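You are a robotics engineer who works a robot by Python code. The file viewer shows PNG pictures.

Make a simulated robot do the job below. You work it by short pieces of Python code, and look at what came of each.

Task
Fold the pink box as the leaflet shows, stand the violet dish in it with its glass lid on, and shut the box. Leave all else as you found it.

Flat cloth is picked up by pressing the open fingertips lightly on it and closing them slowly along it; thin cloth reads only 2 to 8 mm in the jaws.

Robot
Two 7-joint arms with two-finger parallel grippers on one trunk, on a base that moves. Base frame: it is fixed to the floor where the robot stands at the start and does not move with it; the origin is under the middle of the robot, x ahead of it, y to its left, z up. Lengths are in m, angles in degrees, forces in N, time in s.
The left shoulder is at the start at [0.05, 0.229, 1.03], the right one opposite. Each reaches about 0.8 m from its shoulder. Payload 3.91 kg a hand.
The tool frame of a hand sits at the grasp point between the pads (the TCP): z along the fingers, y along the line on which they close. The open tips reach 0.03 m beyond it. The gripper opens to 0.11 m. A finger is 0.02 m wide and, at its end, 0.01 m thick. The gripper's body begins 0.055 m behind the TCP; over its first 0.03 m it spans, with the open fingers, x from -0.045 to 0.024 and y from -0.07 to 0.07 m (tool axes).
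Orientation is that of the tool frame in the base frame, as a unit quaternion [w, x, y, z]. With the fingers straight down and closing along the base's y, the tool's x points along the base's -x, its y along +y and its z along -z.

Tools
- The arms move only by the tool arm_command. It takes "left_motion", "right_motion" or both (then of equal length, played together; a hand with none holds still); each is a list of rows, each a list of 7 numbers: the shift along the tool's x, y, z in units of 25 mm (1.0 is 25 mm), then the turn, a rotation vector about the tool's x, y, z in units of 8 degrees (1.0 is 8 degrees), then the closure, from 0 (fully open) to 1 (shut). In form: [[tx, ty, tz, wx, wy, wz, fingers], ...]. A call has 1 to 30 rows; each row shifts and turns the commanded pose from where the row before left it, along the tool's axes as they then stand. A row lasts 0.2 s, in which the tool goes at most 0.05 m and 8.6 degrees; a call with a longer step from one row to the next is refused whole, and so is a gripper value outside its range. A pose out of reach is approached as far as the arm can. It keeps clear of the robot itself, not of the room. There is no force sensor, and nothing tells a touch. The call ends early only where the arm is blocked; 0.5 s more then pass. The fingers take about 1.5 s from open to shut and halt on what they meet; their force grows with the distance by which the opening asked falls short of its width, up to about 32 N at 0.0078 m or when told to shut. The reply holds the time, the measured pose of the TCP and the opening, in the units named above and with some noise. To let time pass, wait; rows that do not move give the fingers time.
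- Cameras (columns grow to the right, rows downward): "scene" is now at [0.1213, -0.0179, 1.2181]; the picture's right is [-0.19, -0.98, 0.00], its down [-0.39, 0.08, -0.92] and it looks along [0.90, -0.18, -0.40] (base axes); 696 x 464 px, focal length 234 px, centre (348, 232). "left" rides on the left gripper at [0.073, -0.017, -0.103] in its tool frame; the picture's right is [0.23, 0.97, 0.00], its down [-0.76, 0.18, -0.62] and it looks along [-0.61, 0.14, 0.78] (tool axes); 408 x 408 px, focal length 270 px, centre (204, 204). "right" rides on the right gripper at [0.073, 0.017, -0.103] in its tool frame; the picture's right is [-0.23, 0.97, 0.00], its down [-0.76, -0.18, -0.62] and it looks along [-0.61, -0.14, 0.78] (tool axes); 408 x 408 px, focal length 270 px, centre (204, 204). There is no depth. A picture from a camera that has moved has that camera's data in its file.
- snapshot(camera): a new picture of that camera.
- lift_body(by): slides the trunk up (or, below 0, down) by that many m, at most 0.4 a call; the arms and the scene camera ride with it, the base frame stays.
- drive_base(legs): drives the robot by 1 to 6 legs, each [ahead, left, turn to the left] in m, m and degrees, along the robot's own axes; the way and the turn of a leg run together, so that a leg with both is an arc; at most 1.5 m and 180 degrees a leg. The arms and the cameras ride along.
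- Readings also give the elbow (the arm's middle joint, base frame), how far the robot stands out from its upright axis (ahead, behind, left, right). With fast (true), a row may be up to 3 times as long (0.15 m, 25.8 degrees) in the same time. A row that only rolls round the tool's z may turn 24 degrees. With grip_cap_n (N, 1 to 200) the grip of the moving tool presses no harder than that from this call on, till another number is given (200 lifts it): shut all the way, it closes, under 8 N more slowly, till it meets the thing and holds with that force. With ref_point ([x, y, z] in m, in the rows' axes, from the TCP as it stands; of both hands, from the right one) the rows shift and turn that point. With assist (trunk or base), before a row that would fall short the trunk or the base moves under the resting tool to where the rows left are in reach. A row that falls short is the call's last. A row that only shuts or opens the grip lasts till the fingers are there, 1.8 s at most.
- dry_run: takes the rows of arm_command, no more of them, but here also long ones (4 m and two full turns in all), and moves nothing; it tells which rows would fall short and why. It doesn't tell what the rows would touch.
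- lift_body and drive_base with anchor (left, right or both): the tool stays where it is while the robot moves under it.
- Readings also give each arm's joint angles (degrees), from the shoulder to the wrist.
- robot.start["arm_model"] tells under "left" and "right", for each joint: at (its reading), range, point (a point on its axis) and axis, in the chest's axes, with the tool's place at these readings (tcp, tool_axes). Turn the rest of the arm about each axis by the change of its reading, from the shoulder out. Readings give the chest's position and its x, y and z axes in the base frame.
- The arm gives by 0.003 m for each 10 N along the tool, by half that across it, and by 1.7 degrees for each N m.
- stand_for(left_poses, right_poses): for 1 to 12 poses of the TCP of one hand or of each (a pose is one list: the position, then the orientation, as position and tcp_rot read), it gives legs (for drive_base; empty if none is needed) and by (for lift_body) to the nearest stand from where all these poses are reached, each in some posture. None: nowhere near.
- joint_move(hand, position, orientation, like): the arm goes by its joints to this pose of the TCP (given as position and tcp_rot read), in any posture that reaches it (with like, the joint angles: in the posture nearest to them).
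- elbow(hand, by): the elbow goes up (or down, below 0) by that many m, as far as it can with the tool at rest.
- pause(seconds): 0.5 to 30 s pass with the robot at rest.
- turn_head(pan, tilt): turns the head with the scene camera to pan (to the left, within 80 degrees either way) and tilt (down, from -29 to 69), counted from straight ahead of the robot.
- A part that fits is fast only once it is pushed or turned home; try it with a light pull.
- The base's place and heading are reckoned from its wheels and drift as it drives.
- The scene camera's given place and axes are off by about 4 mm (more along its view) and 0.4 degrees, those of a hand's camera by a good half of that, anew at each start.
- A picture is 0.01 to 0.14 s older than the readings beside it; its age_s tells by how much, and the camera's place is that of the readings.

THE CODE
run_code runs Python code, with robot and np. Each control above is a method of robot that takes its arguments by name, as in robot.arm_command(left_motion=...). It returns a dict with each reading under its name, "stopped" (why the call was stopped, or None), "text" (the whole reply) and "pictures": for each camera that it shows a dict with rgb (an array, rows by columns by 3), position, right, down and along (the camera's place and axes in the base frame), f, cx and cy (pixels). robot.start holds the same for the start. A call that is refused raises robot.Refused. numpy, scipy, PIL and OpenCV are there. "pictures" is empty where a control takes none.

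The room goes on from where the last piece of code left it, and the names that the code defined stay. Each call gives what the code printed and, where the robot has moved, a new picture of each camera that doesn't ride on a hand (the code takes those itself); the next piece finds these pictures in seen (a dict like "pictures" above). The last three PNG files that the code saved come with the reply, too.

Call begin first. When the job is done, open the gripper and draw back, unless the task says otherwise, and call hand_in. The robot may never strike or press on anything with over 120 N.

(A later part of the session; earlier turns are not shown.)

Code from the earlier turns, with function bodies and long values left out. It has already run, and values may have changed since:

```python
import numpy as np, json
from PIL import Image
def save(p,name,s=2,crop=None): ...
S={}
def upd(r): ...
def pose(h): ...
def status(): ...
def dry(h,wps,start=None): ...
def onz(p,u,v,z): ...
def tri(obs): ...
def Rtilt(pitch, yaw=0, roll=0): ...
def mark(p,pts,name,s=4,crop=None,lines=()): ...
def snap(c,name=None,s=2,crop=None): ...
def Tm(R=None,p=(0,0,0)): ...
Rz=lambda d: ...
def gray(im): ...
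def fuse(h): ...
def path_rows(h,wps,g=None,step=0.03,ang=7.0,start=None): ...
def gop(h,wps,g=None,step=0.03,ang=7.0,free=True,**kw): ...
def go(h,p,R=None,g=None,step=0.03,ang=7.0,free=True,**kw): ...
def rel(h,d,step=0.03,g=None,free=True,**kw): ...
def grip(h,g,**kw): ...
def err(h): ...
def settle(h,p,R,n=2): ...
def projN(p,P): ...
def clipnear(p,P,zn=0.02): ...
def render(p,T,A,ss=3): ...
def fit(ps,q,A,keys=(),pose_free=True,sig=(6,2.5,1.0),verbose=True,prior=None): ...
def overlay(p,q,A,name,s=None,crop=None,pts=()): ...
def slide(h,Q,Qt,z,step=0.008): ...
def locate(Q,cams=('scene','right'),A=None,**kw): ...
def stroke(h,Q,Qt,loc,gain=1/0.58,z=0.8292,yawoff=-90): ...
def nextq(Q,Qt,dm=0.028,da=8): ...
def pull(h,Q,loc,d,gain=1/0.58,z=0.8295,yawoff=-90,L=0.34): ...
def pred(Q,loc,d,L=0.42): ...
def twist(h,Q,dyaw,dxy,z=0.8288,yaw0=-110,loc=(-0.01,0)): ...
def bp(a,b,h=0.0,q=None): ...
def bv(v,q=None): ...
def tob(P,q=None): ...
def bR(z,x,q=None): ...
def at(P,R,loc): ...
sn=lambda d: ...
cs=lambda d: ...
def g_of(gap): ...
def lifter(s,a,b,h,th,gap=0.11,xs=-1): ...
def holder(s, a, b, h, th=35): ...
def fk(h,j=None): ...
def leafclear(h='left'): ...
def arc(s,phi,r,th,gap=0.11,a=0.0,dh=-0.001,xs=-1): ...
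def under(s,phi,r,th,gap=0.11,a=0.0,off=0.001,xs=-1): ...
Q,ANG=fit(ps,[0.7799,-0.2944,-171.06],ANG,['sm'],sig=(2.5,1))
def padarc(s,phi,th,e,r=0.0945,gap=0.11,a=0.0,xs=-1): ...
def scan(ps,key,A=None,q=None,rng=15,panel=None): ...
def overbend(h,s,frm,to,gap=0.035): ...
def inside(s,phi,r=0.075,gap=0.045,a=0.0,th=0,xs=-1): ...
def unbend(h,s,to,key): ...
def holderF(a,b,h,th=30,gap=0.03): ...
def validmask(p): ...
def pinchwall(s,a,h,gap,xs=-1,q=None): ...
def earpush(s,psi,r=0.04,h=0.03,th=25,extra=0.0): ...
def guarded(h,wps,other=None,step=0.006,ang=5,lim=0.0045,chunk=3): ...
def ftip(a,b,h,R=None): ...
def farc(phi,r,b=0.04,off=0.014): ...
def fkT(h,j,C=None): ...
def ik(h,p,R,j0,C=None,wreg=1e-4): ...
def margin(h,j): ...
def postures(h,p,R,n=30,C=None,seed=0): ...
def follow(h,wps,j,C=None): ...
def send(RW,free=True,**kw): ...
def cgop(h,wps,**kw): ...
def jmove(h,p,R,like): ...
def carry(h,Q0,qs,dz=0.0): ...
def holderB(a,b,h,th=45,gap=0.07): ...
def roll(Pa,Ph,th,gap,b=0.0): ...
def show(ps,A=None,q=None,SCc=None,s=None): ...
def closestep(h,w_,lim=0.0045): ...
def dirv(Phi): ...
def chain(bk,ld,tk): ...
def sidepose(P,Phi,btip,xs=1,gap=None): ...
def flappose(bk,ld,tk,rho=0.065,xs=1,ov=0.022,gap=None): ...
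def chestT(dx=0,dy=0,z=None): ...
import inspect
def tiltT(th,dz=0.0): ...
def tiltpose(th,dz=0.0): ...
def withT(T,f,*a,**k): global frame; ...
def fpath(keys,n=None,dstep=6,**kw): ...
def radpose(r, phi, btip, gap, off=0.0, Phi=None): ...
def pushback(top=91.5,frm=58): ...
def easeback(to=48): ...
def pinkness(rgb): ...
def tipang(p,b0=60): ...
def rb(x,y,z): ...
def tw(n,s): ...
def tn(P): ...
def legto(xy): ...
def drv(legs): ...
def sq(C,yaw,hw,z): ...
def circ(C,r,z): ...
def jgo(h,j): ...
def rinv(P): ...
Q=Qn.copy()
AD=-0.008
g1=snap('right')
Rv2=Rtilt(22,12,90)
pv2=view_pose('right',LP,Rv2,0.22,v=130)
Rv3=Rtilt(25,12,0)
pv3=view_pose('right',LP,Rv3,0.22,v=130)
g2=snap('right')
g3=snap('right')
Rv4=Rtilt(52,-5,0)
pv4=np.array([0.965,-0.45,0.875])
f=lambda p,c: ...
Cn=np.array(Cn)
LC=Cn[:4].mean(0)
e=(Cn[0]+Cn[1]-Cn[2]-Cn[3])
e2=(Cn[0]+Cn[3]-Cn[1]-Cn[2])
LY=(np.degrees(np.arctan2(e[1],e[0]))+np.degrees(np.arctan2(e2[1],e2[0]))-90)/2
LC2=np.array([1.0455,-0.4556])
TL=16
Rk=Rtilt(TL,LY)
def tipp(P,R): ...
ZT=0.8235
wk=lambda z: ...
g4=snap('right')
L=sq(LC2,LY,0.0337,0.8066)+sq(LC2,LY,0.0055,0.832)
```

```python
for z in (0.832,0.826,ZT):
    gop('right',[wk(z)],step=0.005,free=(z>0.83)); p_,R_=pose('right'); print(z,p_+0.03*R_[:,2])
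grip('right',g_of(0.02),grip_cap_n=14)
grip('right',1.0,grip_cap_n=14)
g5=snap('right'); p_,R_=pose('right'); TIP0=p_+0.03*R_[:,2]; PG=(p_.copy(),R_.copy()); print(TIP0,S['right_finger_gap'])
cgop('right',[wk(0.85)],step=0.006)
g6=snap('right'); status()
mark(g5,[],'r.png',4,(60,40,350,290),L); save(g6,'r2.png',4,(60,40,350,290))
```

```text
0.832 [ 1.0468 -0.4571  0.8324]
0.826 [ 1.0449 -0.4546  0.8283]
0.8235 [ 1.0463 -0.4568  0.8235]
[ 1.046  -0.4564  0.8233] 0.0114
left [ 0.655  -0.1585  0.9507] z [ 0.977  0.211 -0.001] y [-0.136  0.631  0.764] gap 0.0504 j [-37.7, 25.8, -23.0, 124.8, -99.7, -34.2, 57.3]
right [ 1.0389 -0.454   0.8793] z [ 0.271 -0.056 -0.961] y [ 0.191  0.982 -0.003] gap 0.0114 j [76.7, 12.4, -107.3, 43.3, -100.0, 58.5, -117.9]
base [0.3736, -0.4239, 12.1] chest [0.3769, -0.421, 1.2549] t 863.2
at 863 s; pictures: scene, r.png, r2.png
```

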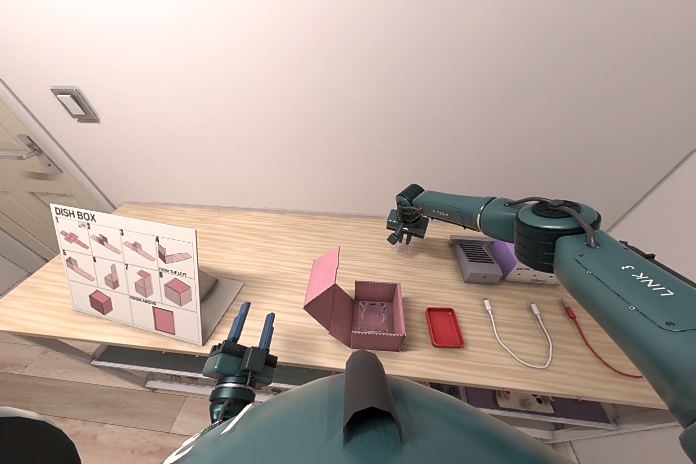

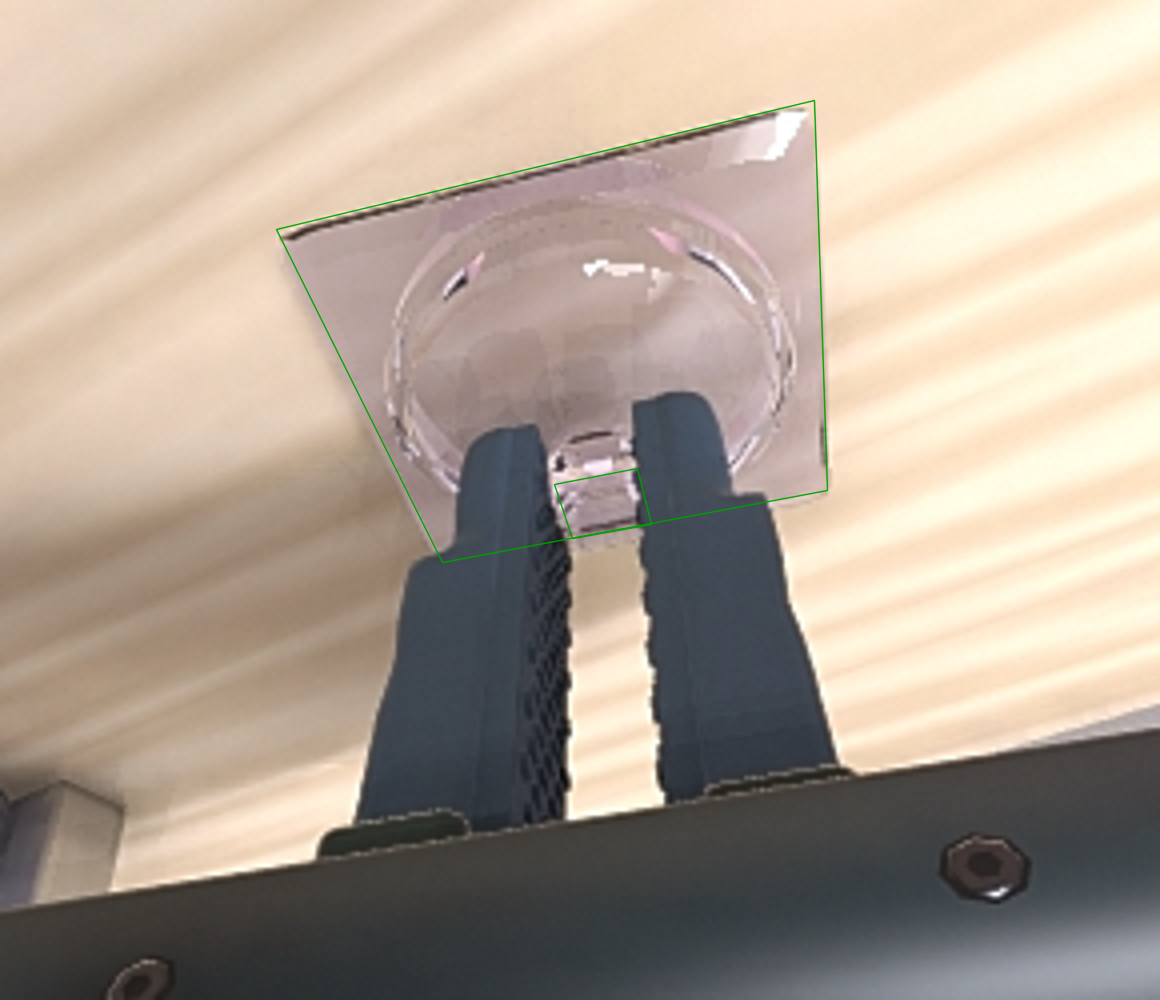

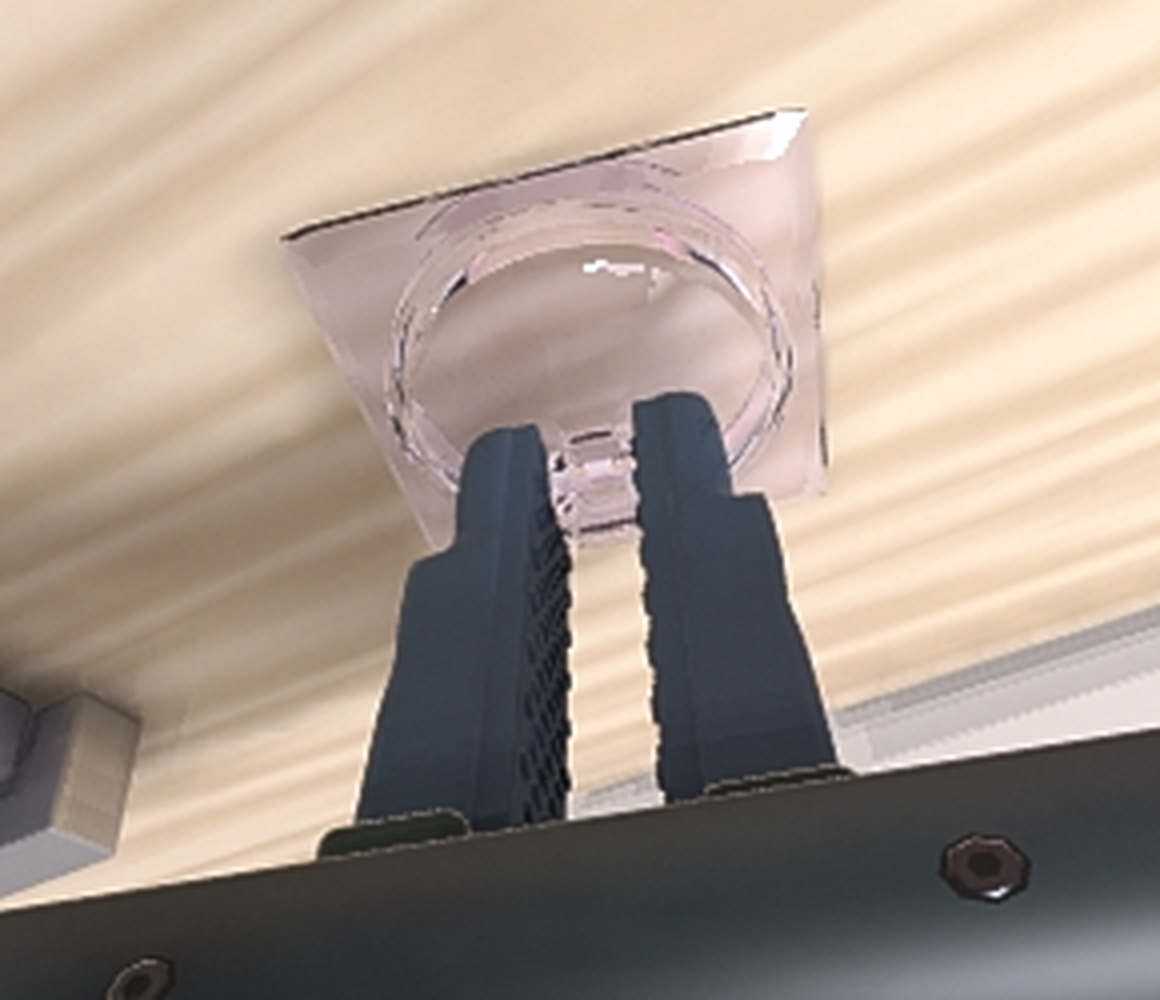

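```python
TLid=Tm(Rz(LY),np.r_[LC2+0.0008*np.array([cs(LY),sn(LY)]),0.80])
TinL=np.linalg.inv(TLid)@Tm(PG[1],PG[0])   # tool in lid frame
def lidpose(xy,z,yaw):
    T=Tm(Rz(yaw),np.r_[xy,z])@TinL; return T[:3,3],T[:3,:3]
ps=[snap('scene'),snap('left')]
Qn,A=fit(ps,Q,ANG,keys=('back','lid','tuck'))
YB=Qn[2]+90
wps=[lidpose([1.0,-0.47],0.93,0),lidpose(bp(0.04,0.07,q=Qn)[:2],0.95,YB),lidpose(bp(0.01,0.0,q=Qn)[:2],0.935,YB)]
print(dry('right',wps+[lidpose(bp(AD,0.0,q=Qn)[:2],0.838,YB)]))
cgop('right',wps,step=0.02)
ps=[snap(c) for c in ['scene','left','right']]
show(ps,A,Qn,(250,170,480,380)); status()
```

```text
fit [  0.7738  -0.3979 -81.3396] {'back': 56.4, 'lid': 11.1, 'tuck': 66.2}
every row is in reach
left [ 0.6549 -0.1584  0.9505] z [ 0.977  0.211 -0.001] y [-0.136  0.631  0.764] gap 0.0504 j [-37.8, 25.7, -22.8, 125.1, -99.3, -34.1, 56.9]
right [ 0.7657 -0.411   0.9864] z [ 0.274  0.035 -0.961] y [-0.15   0.989 -0.007] gap 0.0114 j [93.6, 26.9, -110.6, 120.8, -113.6, 75.4, -77.5]
base [0.3736, -0.4239, 12.1] chest [0.3757, -0.4214, 1.2515] t 867.1
at 867 s; pictures: scene, ms.png, mh.png
```

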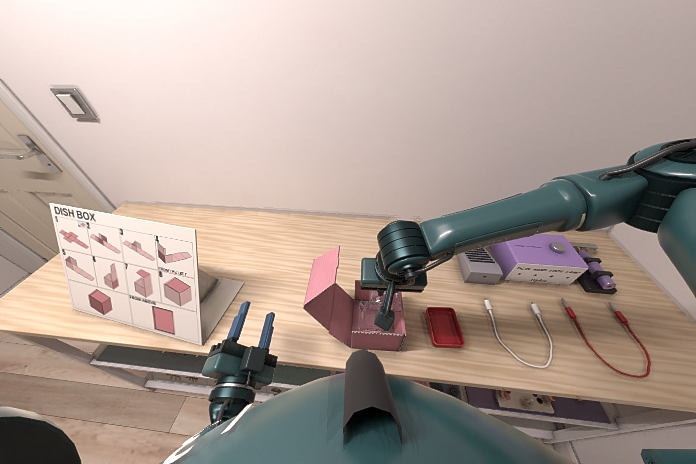

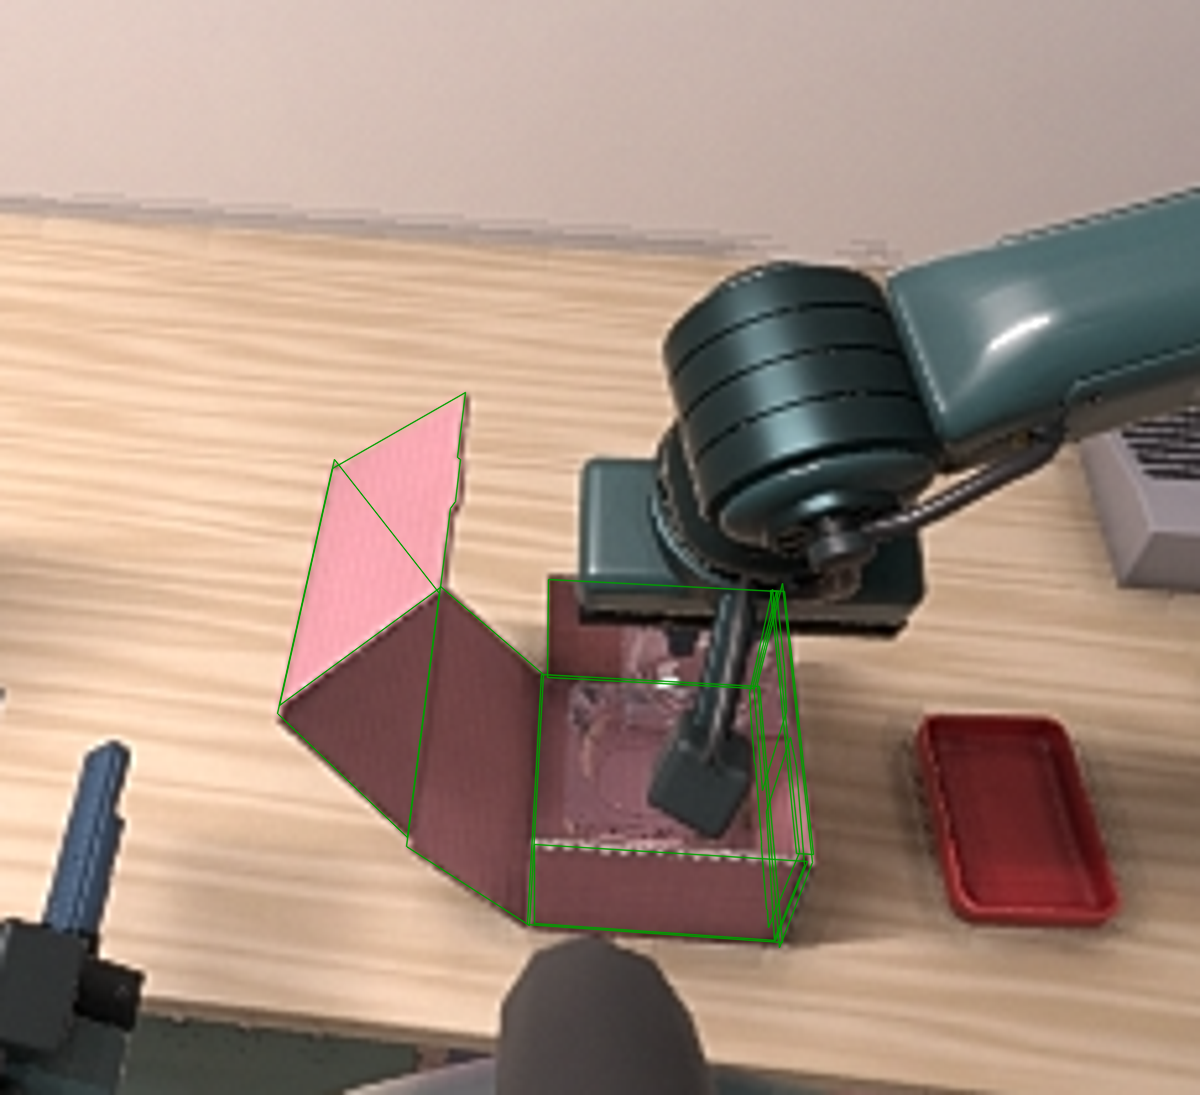

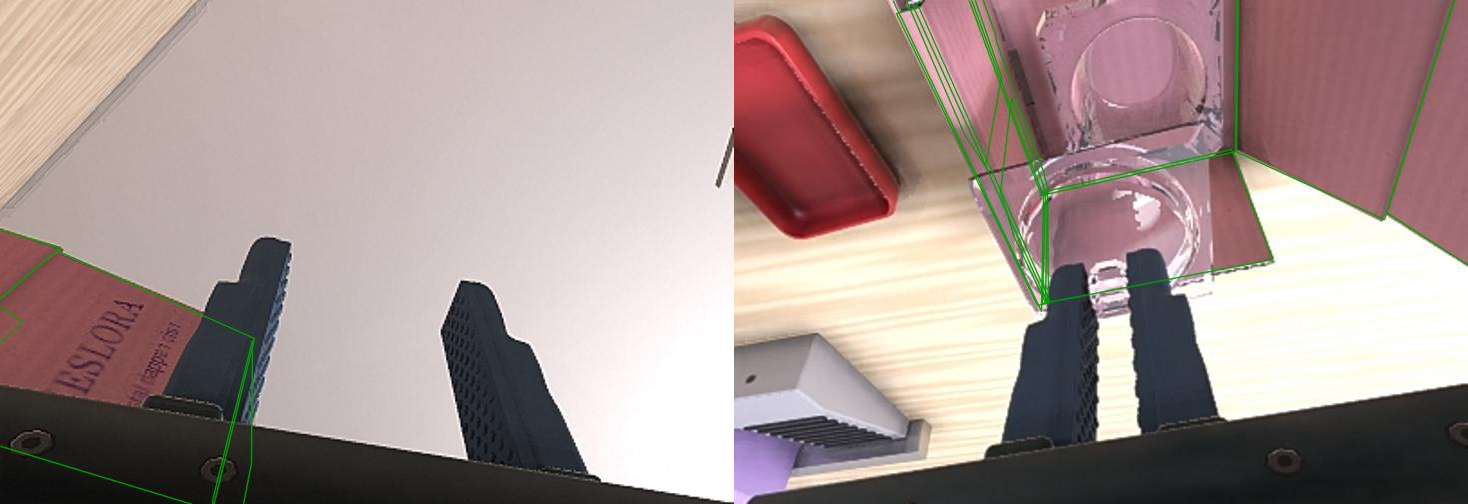

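```python
Q=Qn.copy()
cgop('right',[lidpose(bp(-0.002,-0.022)[:2],0.935,YB)],step=0.02)
g7=snap('right')
DCb=bp(AD,0.0012)[:2]
L=sq(DCb,Q[2],0.0367,0.844)+circ(DCb,0.0295,0.844)
L+=[(bp(*a),bp(*b)) for a,b in [((0.047,-0.0135),(0.047,0.0135)),((0.0515,-0.0135),(0.0515,0.0135))]]
mark(g7,[],'r.png',7,(120,0,290,140),L); save(g7,'r2.png',7,(120,0,290,140))
```

```text
at 868 s; pictures: scene, r.png, r2.png
```

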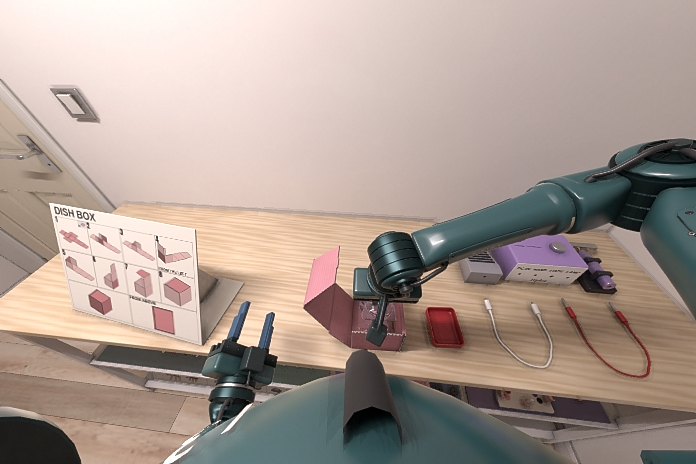

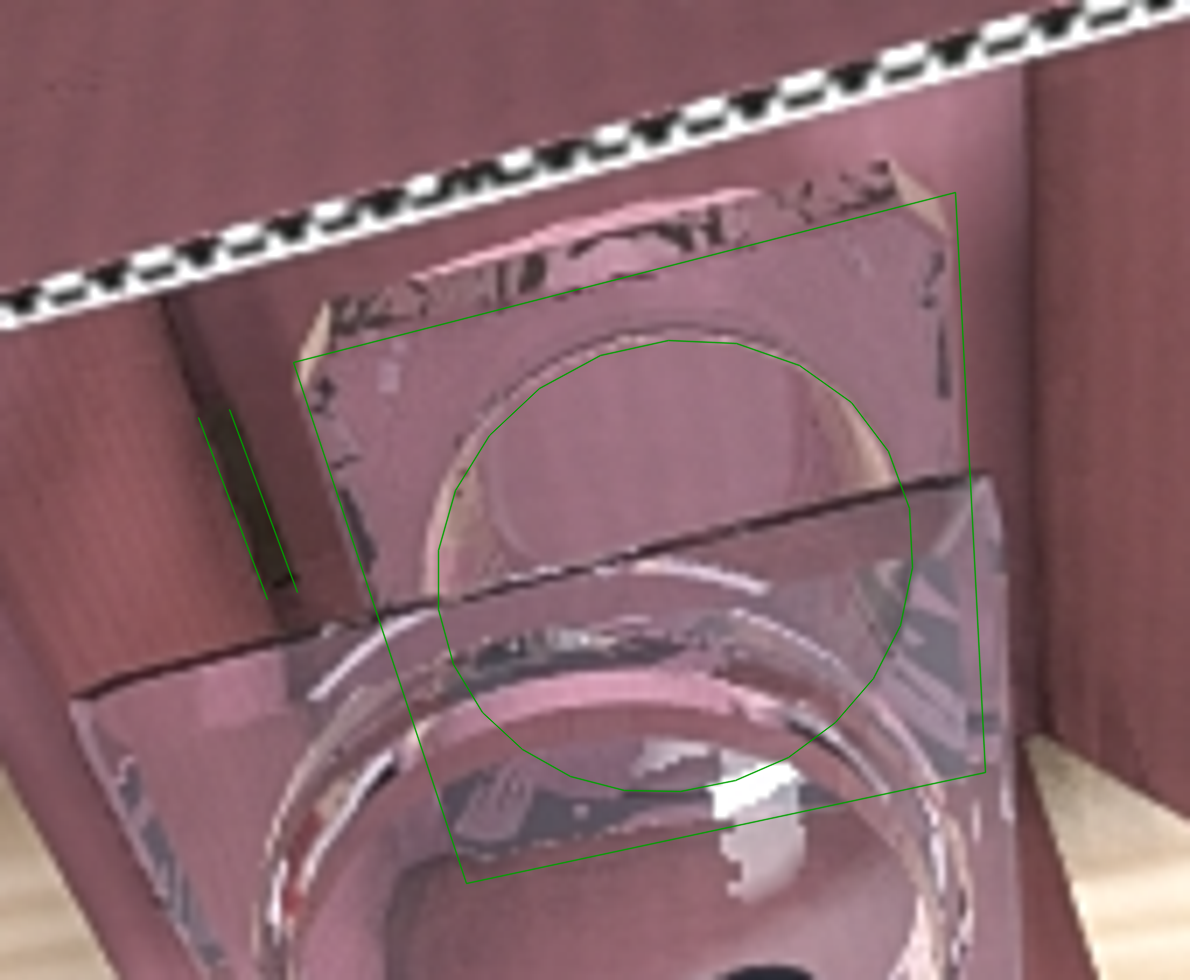

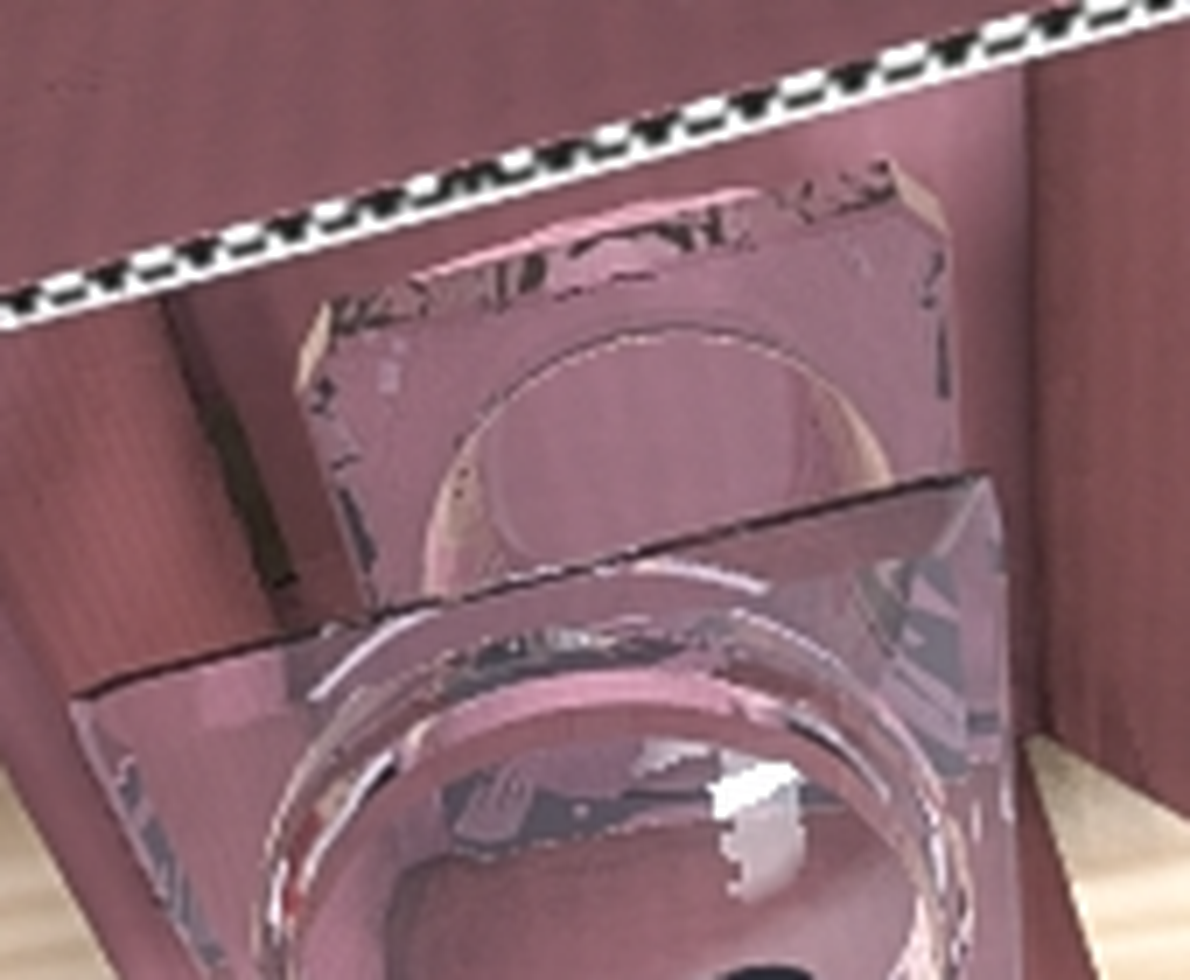

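```python
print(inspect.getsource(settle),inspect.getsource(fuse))
DCb=bp(-0.0073,0.0005)[:2]
cgop('right',[lidpose(DCb,0.92,YB)],step=0.015)
print(guarded('right',[lidpose(DCb,0.852,YB)],step=0.008))
def avgpose(h,n=6):
    P=[]
    for i in range(n):
        upd(robot.pause(seconds=0.5)); P.append(pose(h)[0])
    return np.mean(P,0),np.std(P,0)
m,sd=avgpose('right'); print((m-lidpose(DCb,0.852,YB)[0])*1000,sd*1000)
g8=snap('right')
L=sq(DCb,Q[2],0.0367,0.8435)+circ(DCb,0.0298,0.8435)
mark(g8,[],'r.png',5,(90,30,320,220),L); save(g8,'r2.png',5,(90,30,320,220))
save(snap('scene'),'s.png',6,(290,220,460,360))
```

```text
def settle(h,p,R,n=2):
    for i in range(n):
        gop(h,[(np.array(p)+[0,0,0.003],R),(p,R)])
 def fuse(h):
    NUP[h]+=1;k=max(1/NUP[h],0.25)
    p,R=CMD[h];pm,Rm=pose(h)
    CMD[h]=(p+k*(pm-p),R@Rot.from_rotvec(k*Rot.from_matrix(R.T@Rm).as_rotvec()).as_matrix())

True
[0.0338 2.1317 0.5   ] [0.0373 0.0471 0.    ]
at 875 s; pictures: scene, r.png, r2.png, s.png
```

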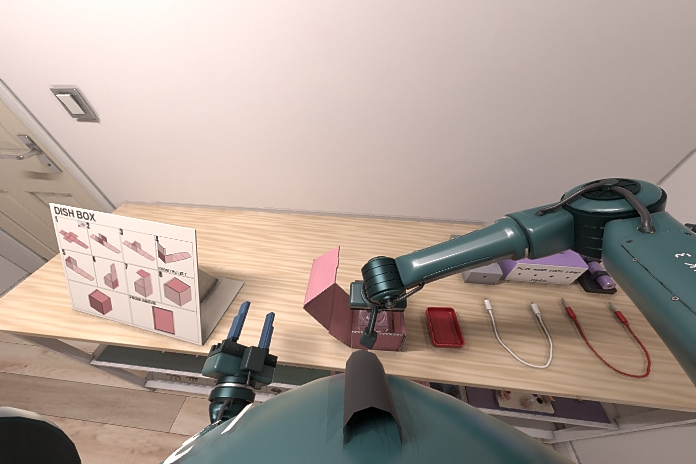

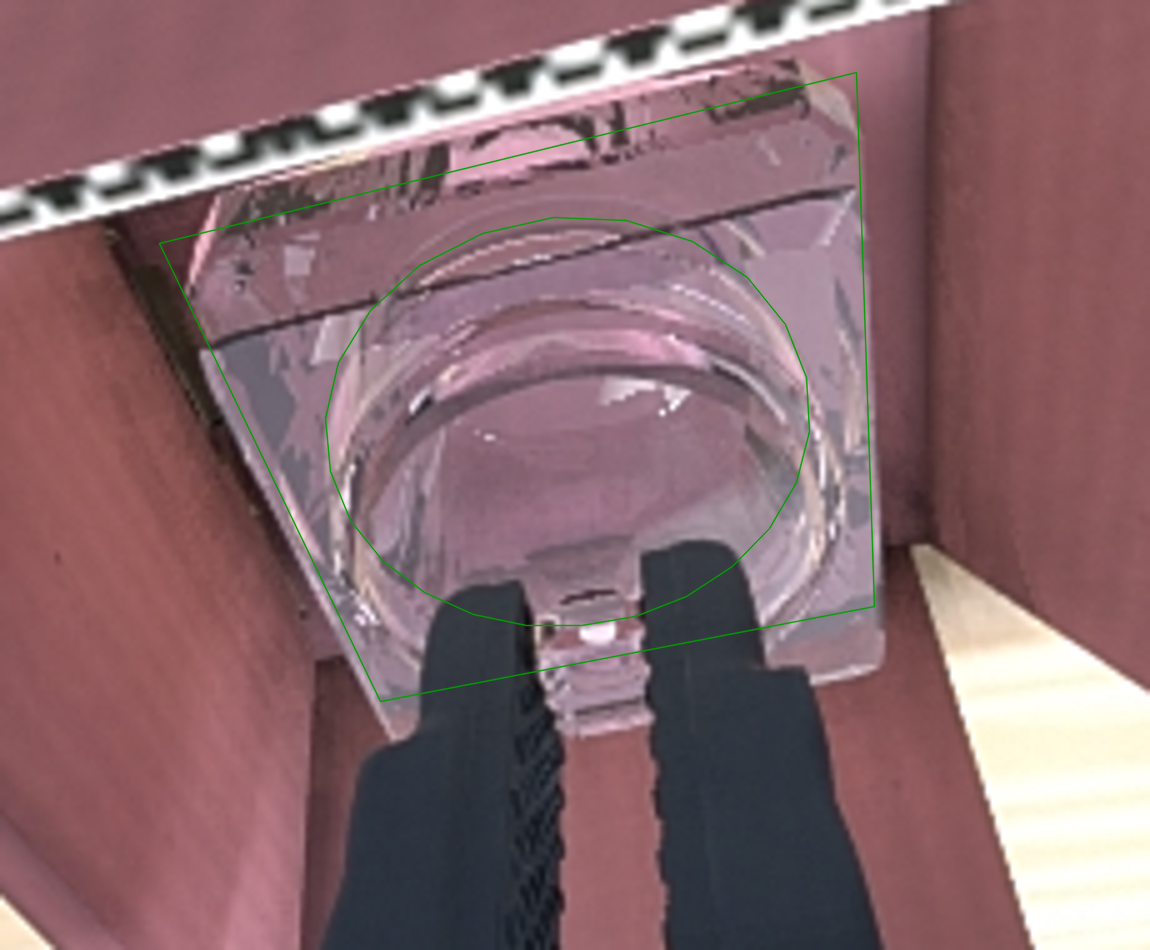

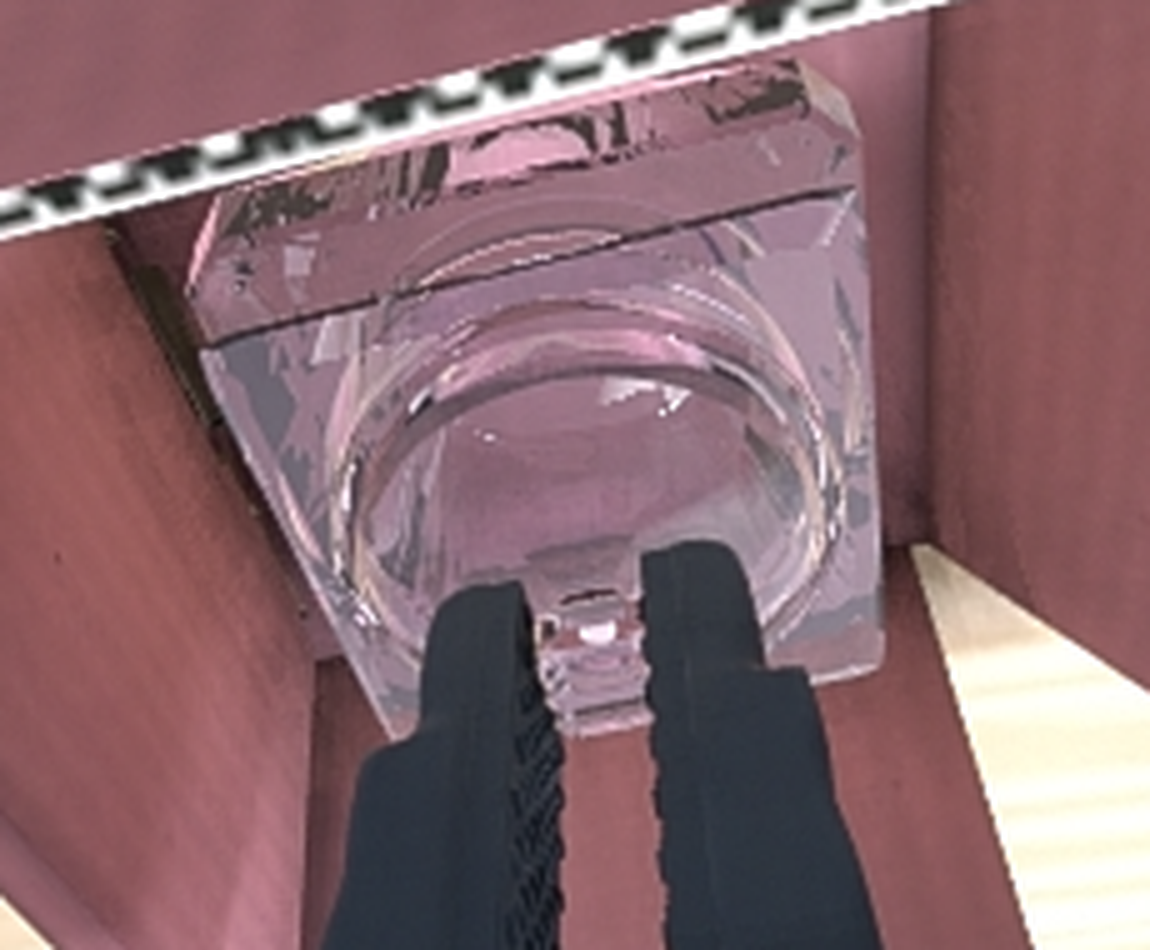

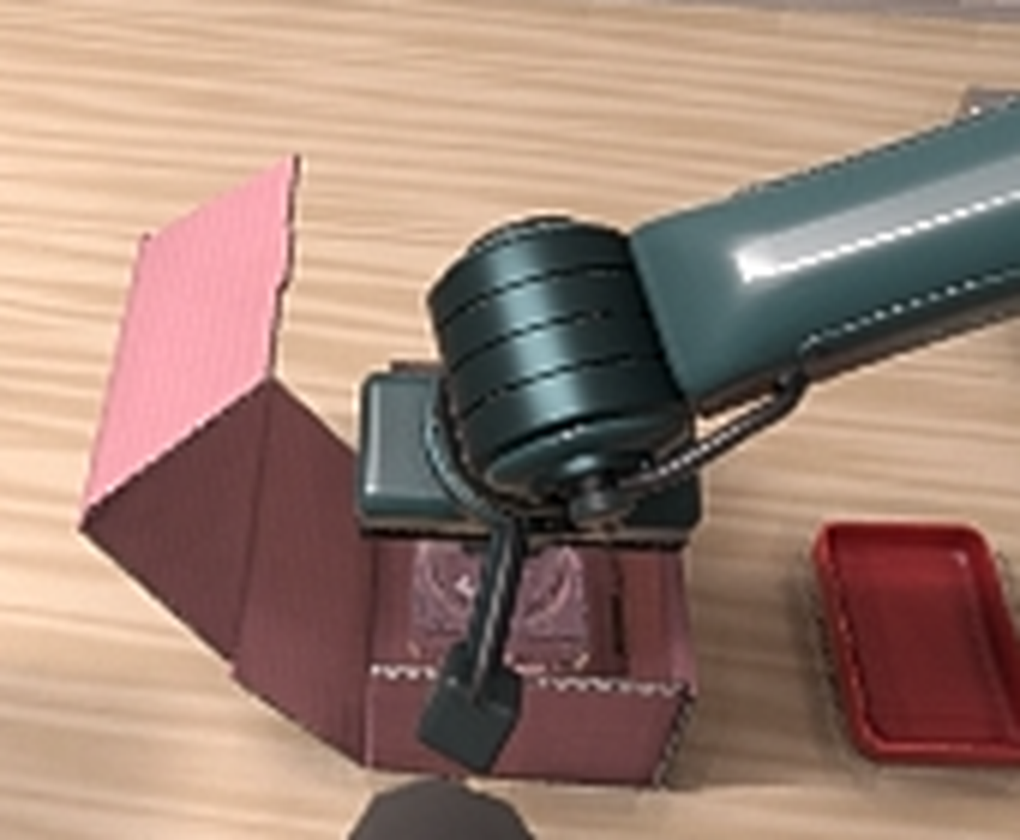

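```python
DC2=bp(-0.0073+0.0015,0.0013)[:2]
gop('right',[lidpose(DC2,0.846,YB)],step=0.004,free=False)
def lidview(name):
    g=snap('right'); p_,R_=pose('right'); T=Tm(R_,p_)@np.linalg.inv(TinL)
    c=T[:2,3]; yw=np.degrees(np.arctan2(T[1,0],T[0,0])); print('lid',tob(T[:3,3]),T[2,3].round(4),round(yw,1))
    L=sq(c,yw,0.0366,0.8435)+circ(c,0.0296,0.8435)+sq(c,yw,0.0333,T[2,3]+0.0066)
    mark(g,[],name,5,(90,30,320,220),L); return g
g9=lidview('r.png'); save(g9,'r2.png',5,(90,30,320,220))
```

```text
lid [-0.0077  0.0033  0.0464] 0.8484 8.9
at 876 s; pictures: scene, r.png, r2.png
```

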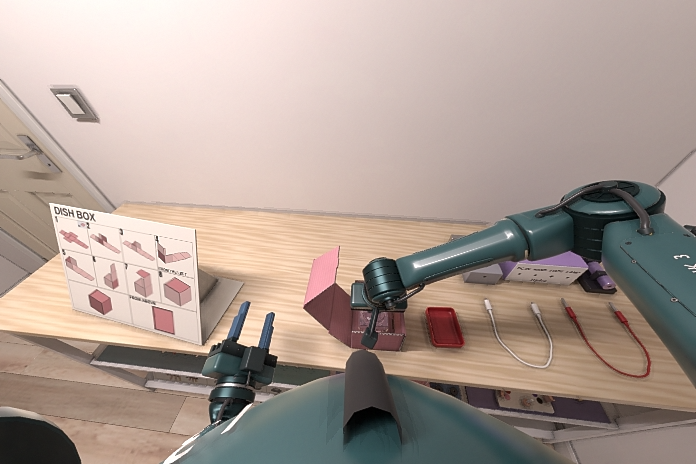

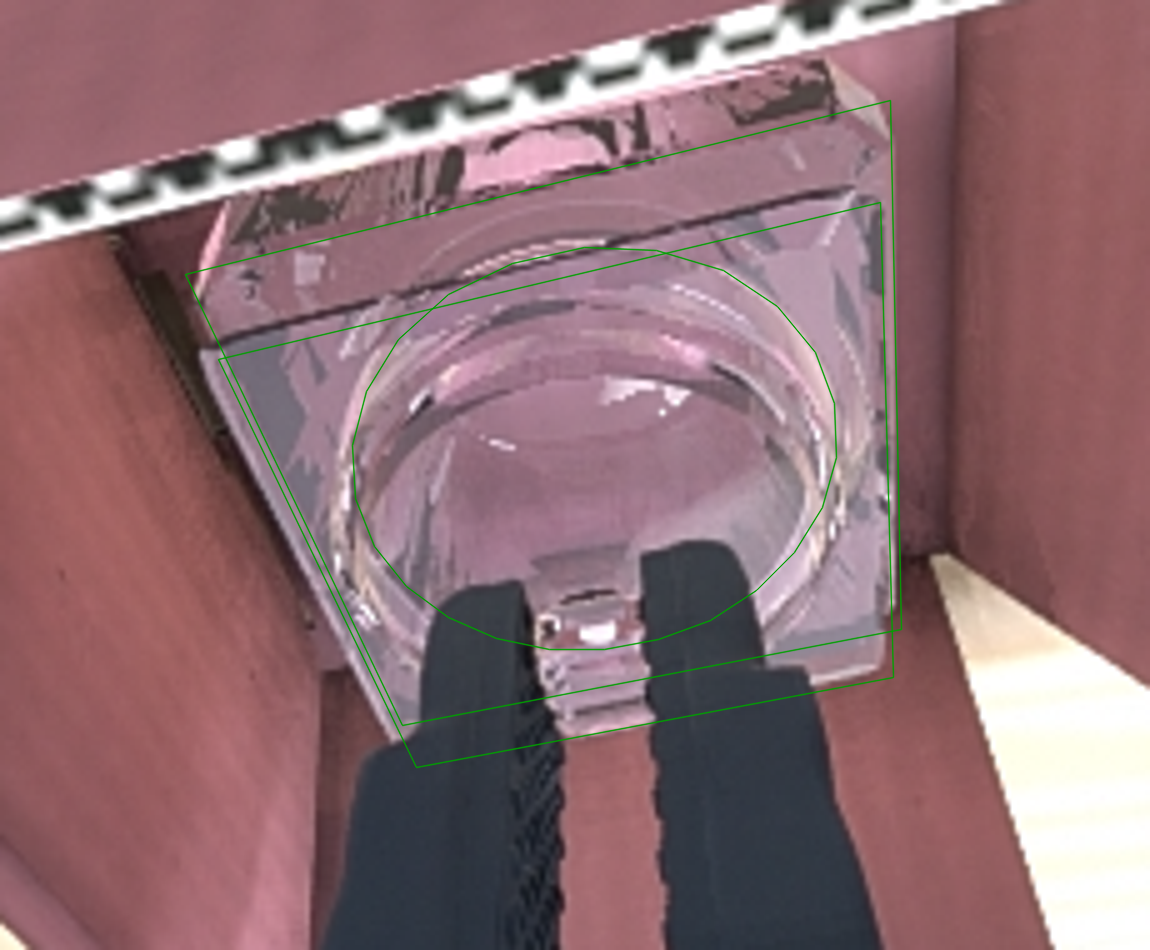

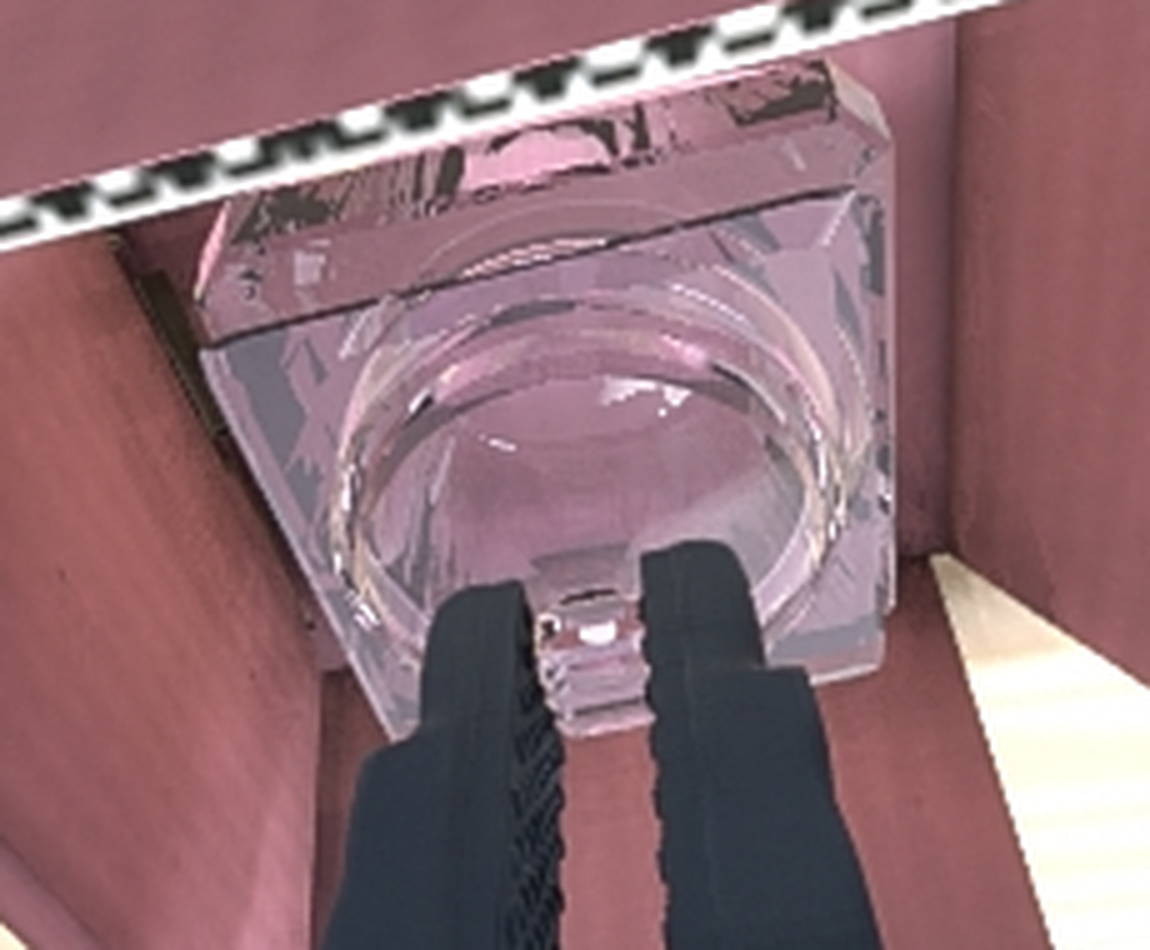

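```python
DC2=bp(-0.0075,0.002)[:2]
gop('right',[lidpose(DC2,0.8445,YB)],step=0.003,free=False); print(err('right'))
ga=snap('right')
gop('right',[lidpose(DC2,0.842,YB)],step=0.002,free=False); print(err('right'))
gb=snap('right')
save(ga,'r.png',5,(90,30,320,220)); save(gb,'r2.png',5,(90,30,320,220))
```

```text
(array([0.7, 3. , 1.7]), array([0.1, 0.1, 0.1]))
(array([0.5, 3.2, 4. ]), array([ 0.2, -0. ,  0.3]))
at 877 s; pictures: scene, r.png, r2.png
```

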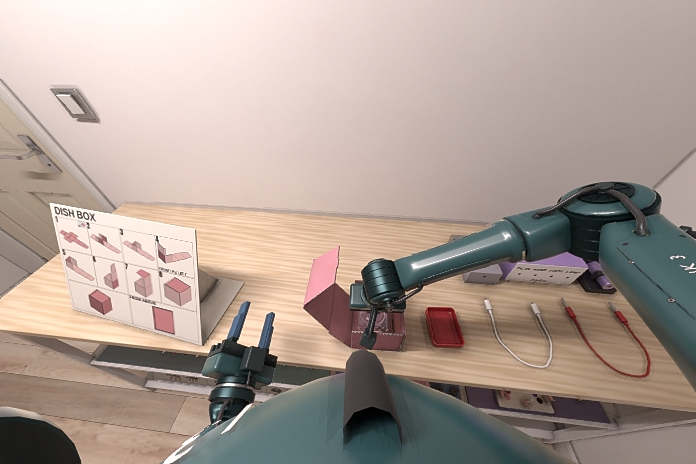

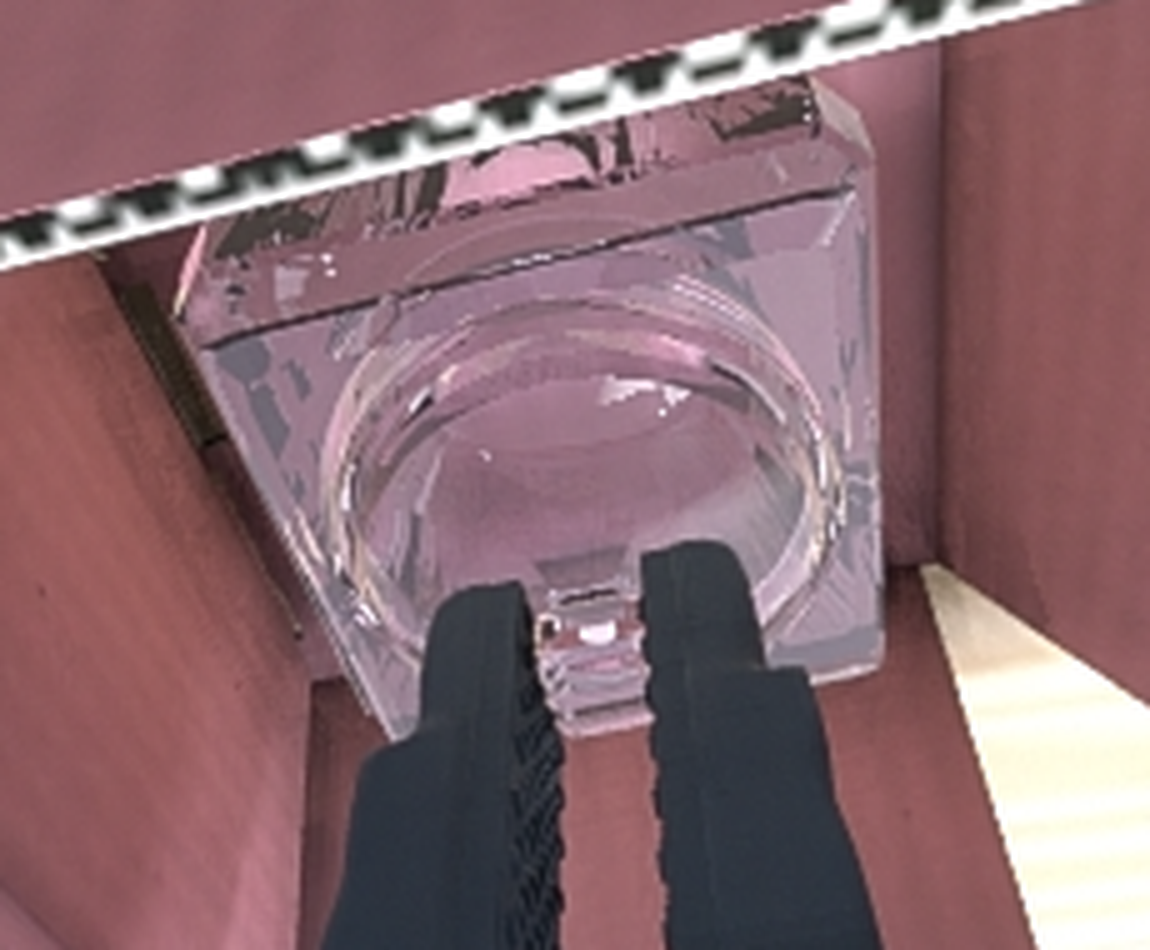

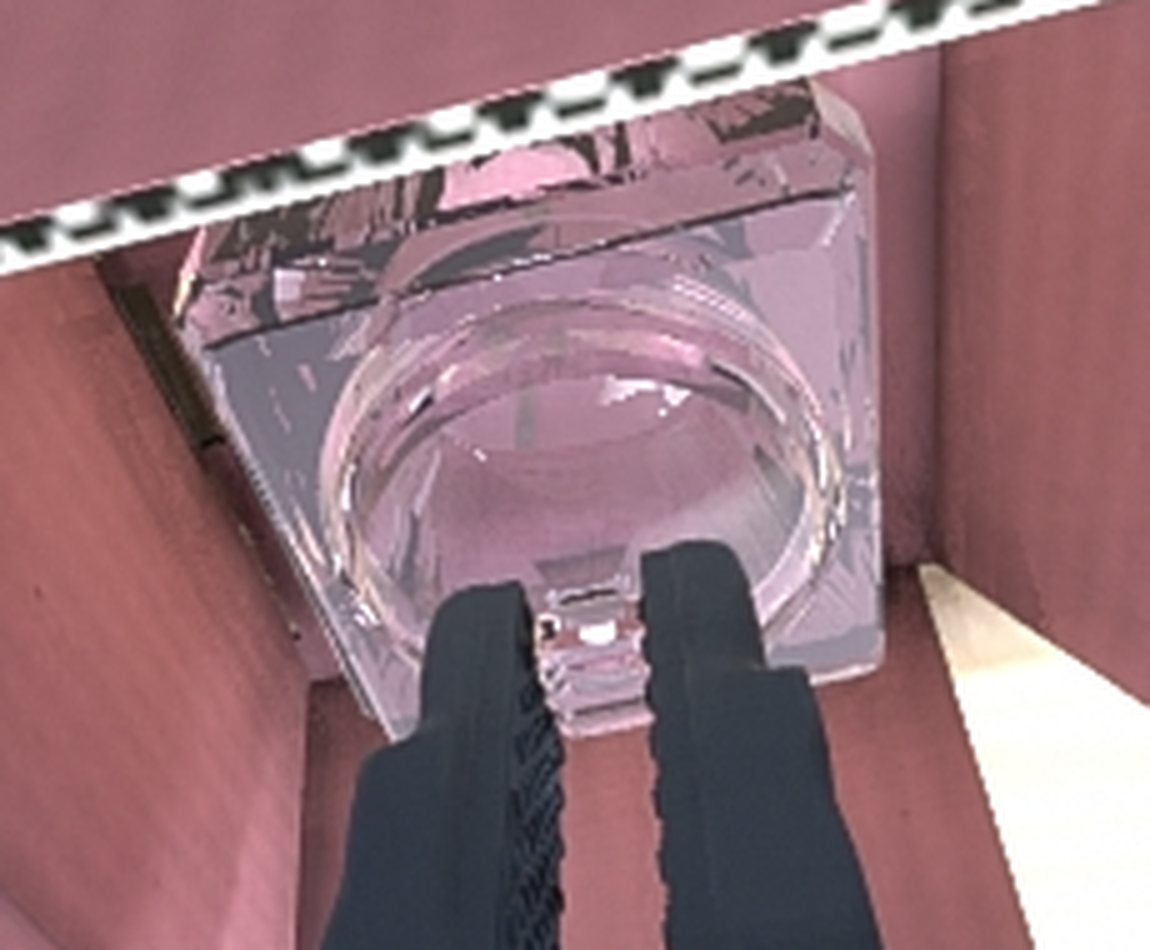

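```python
p_,R_=pose('right'); T=Tm(R_,p_)@np.linalg.inv(TinL); zc=T[2,3]; print(zc)
def bk(g,X,Y,z): return tob(onz(g,90+X/5,30+Y/5,z))[:2]*1000
print('lid corners',[bk(gb,*c,zc+0.0066).round(1) for c in [(200,349),(857,186),(882,668),(389,740)]])
print('dish sides',[bk(gb,*c,zc).round(1) for c in [(175,315),(874,160),(885,630),(362,712)]],'near',[bk(gb,*c,zc).round(1) for c in [(215,262),(820,137)]])
gop('right',[lidpose(DC2,0.8455,YB)],step=0.003,free=False); print(err('right'))
gc=snap('right')
im=Image.fromarray(gb['rgb']).crop((110,35,290,190)).resize((1260,1085),Image.LANCZOS); 
from PIL import ImageEnhance
ImageEnhance.Contrast(im).enhance(1.8).save('r.png')
im=Image.fromarray(gc['rgb']).crop((110,35,290,190)).resize((1260,1085),Image.LANCZOS); ImageEnhance.Contrast(im).enhance(1.8).save('r2.png')
```

```text
0.8460137060355061
lid corners [array([ 24.7, -31.3]), array([-41.2, -32.1]), array([-42.2,  34.8]), array([25. , 30.6])]
dish sides [array([ 27.9, -31.7]), array([-44. , -30.5]), array([-43.9,  34.7]), array([29.3, 31.1])] near [array([ 21.6, -36.1]), array([-39., -34.])]
(array([ 0.5, -1. ,  0.5]), array([0.2, 0.1, 0.3]))
at 878 s; pictures: scene, r.png, r2.png
```

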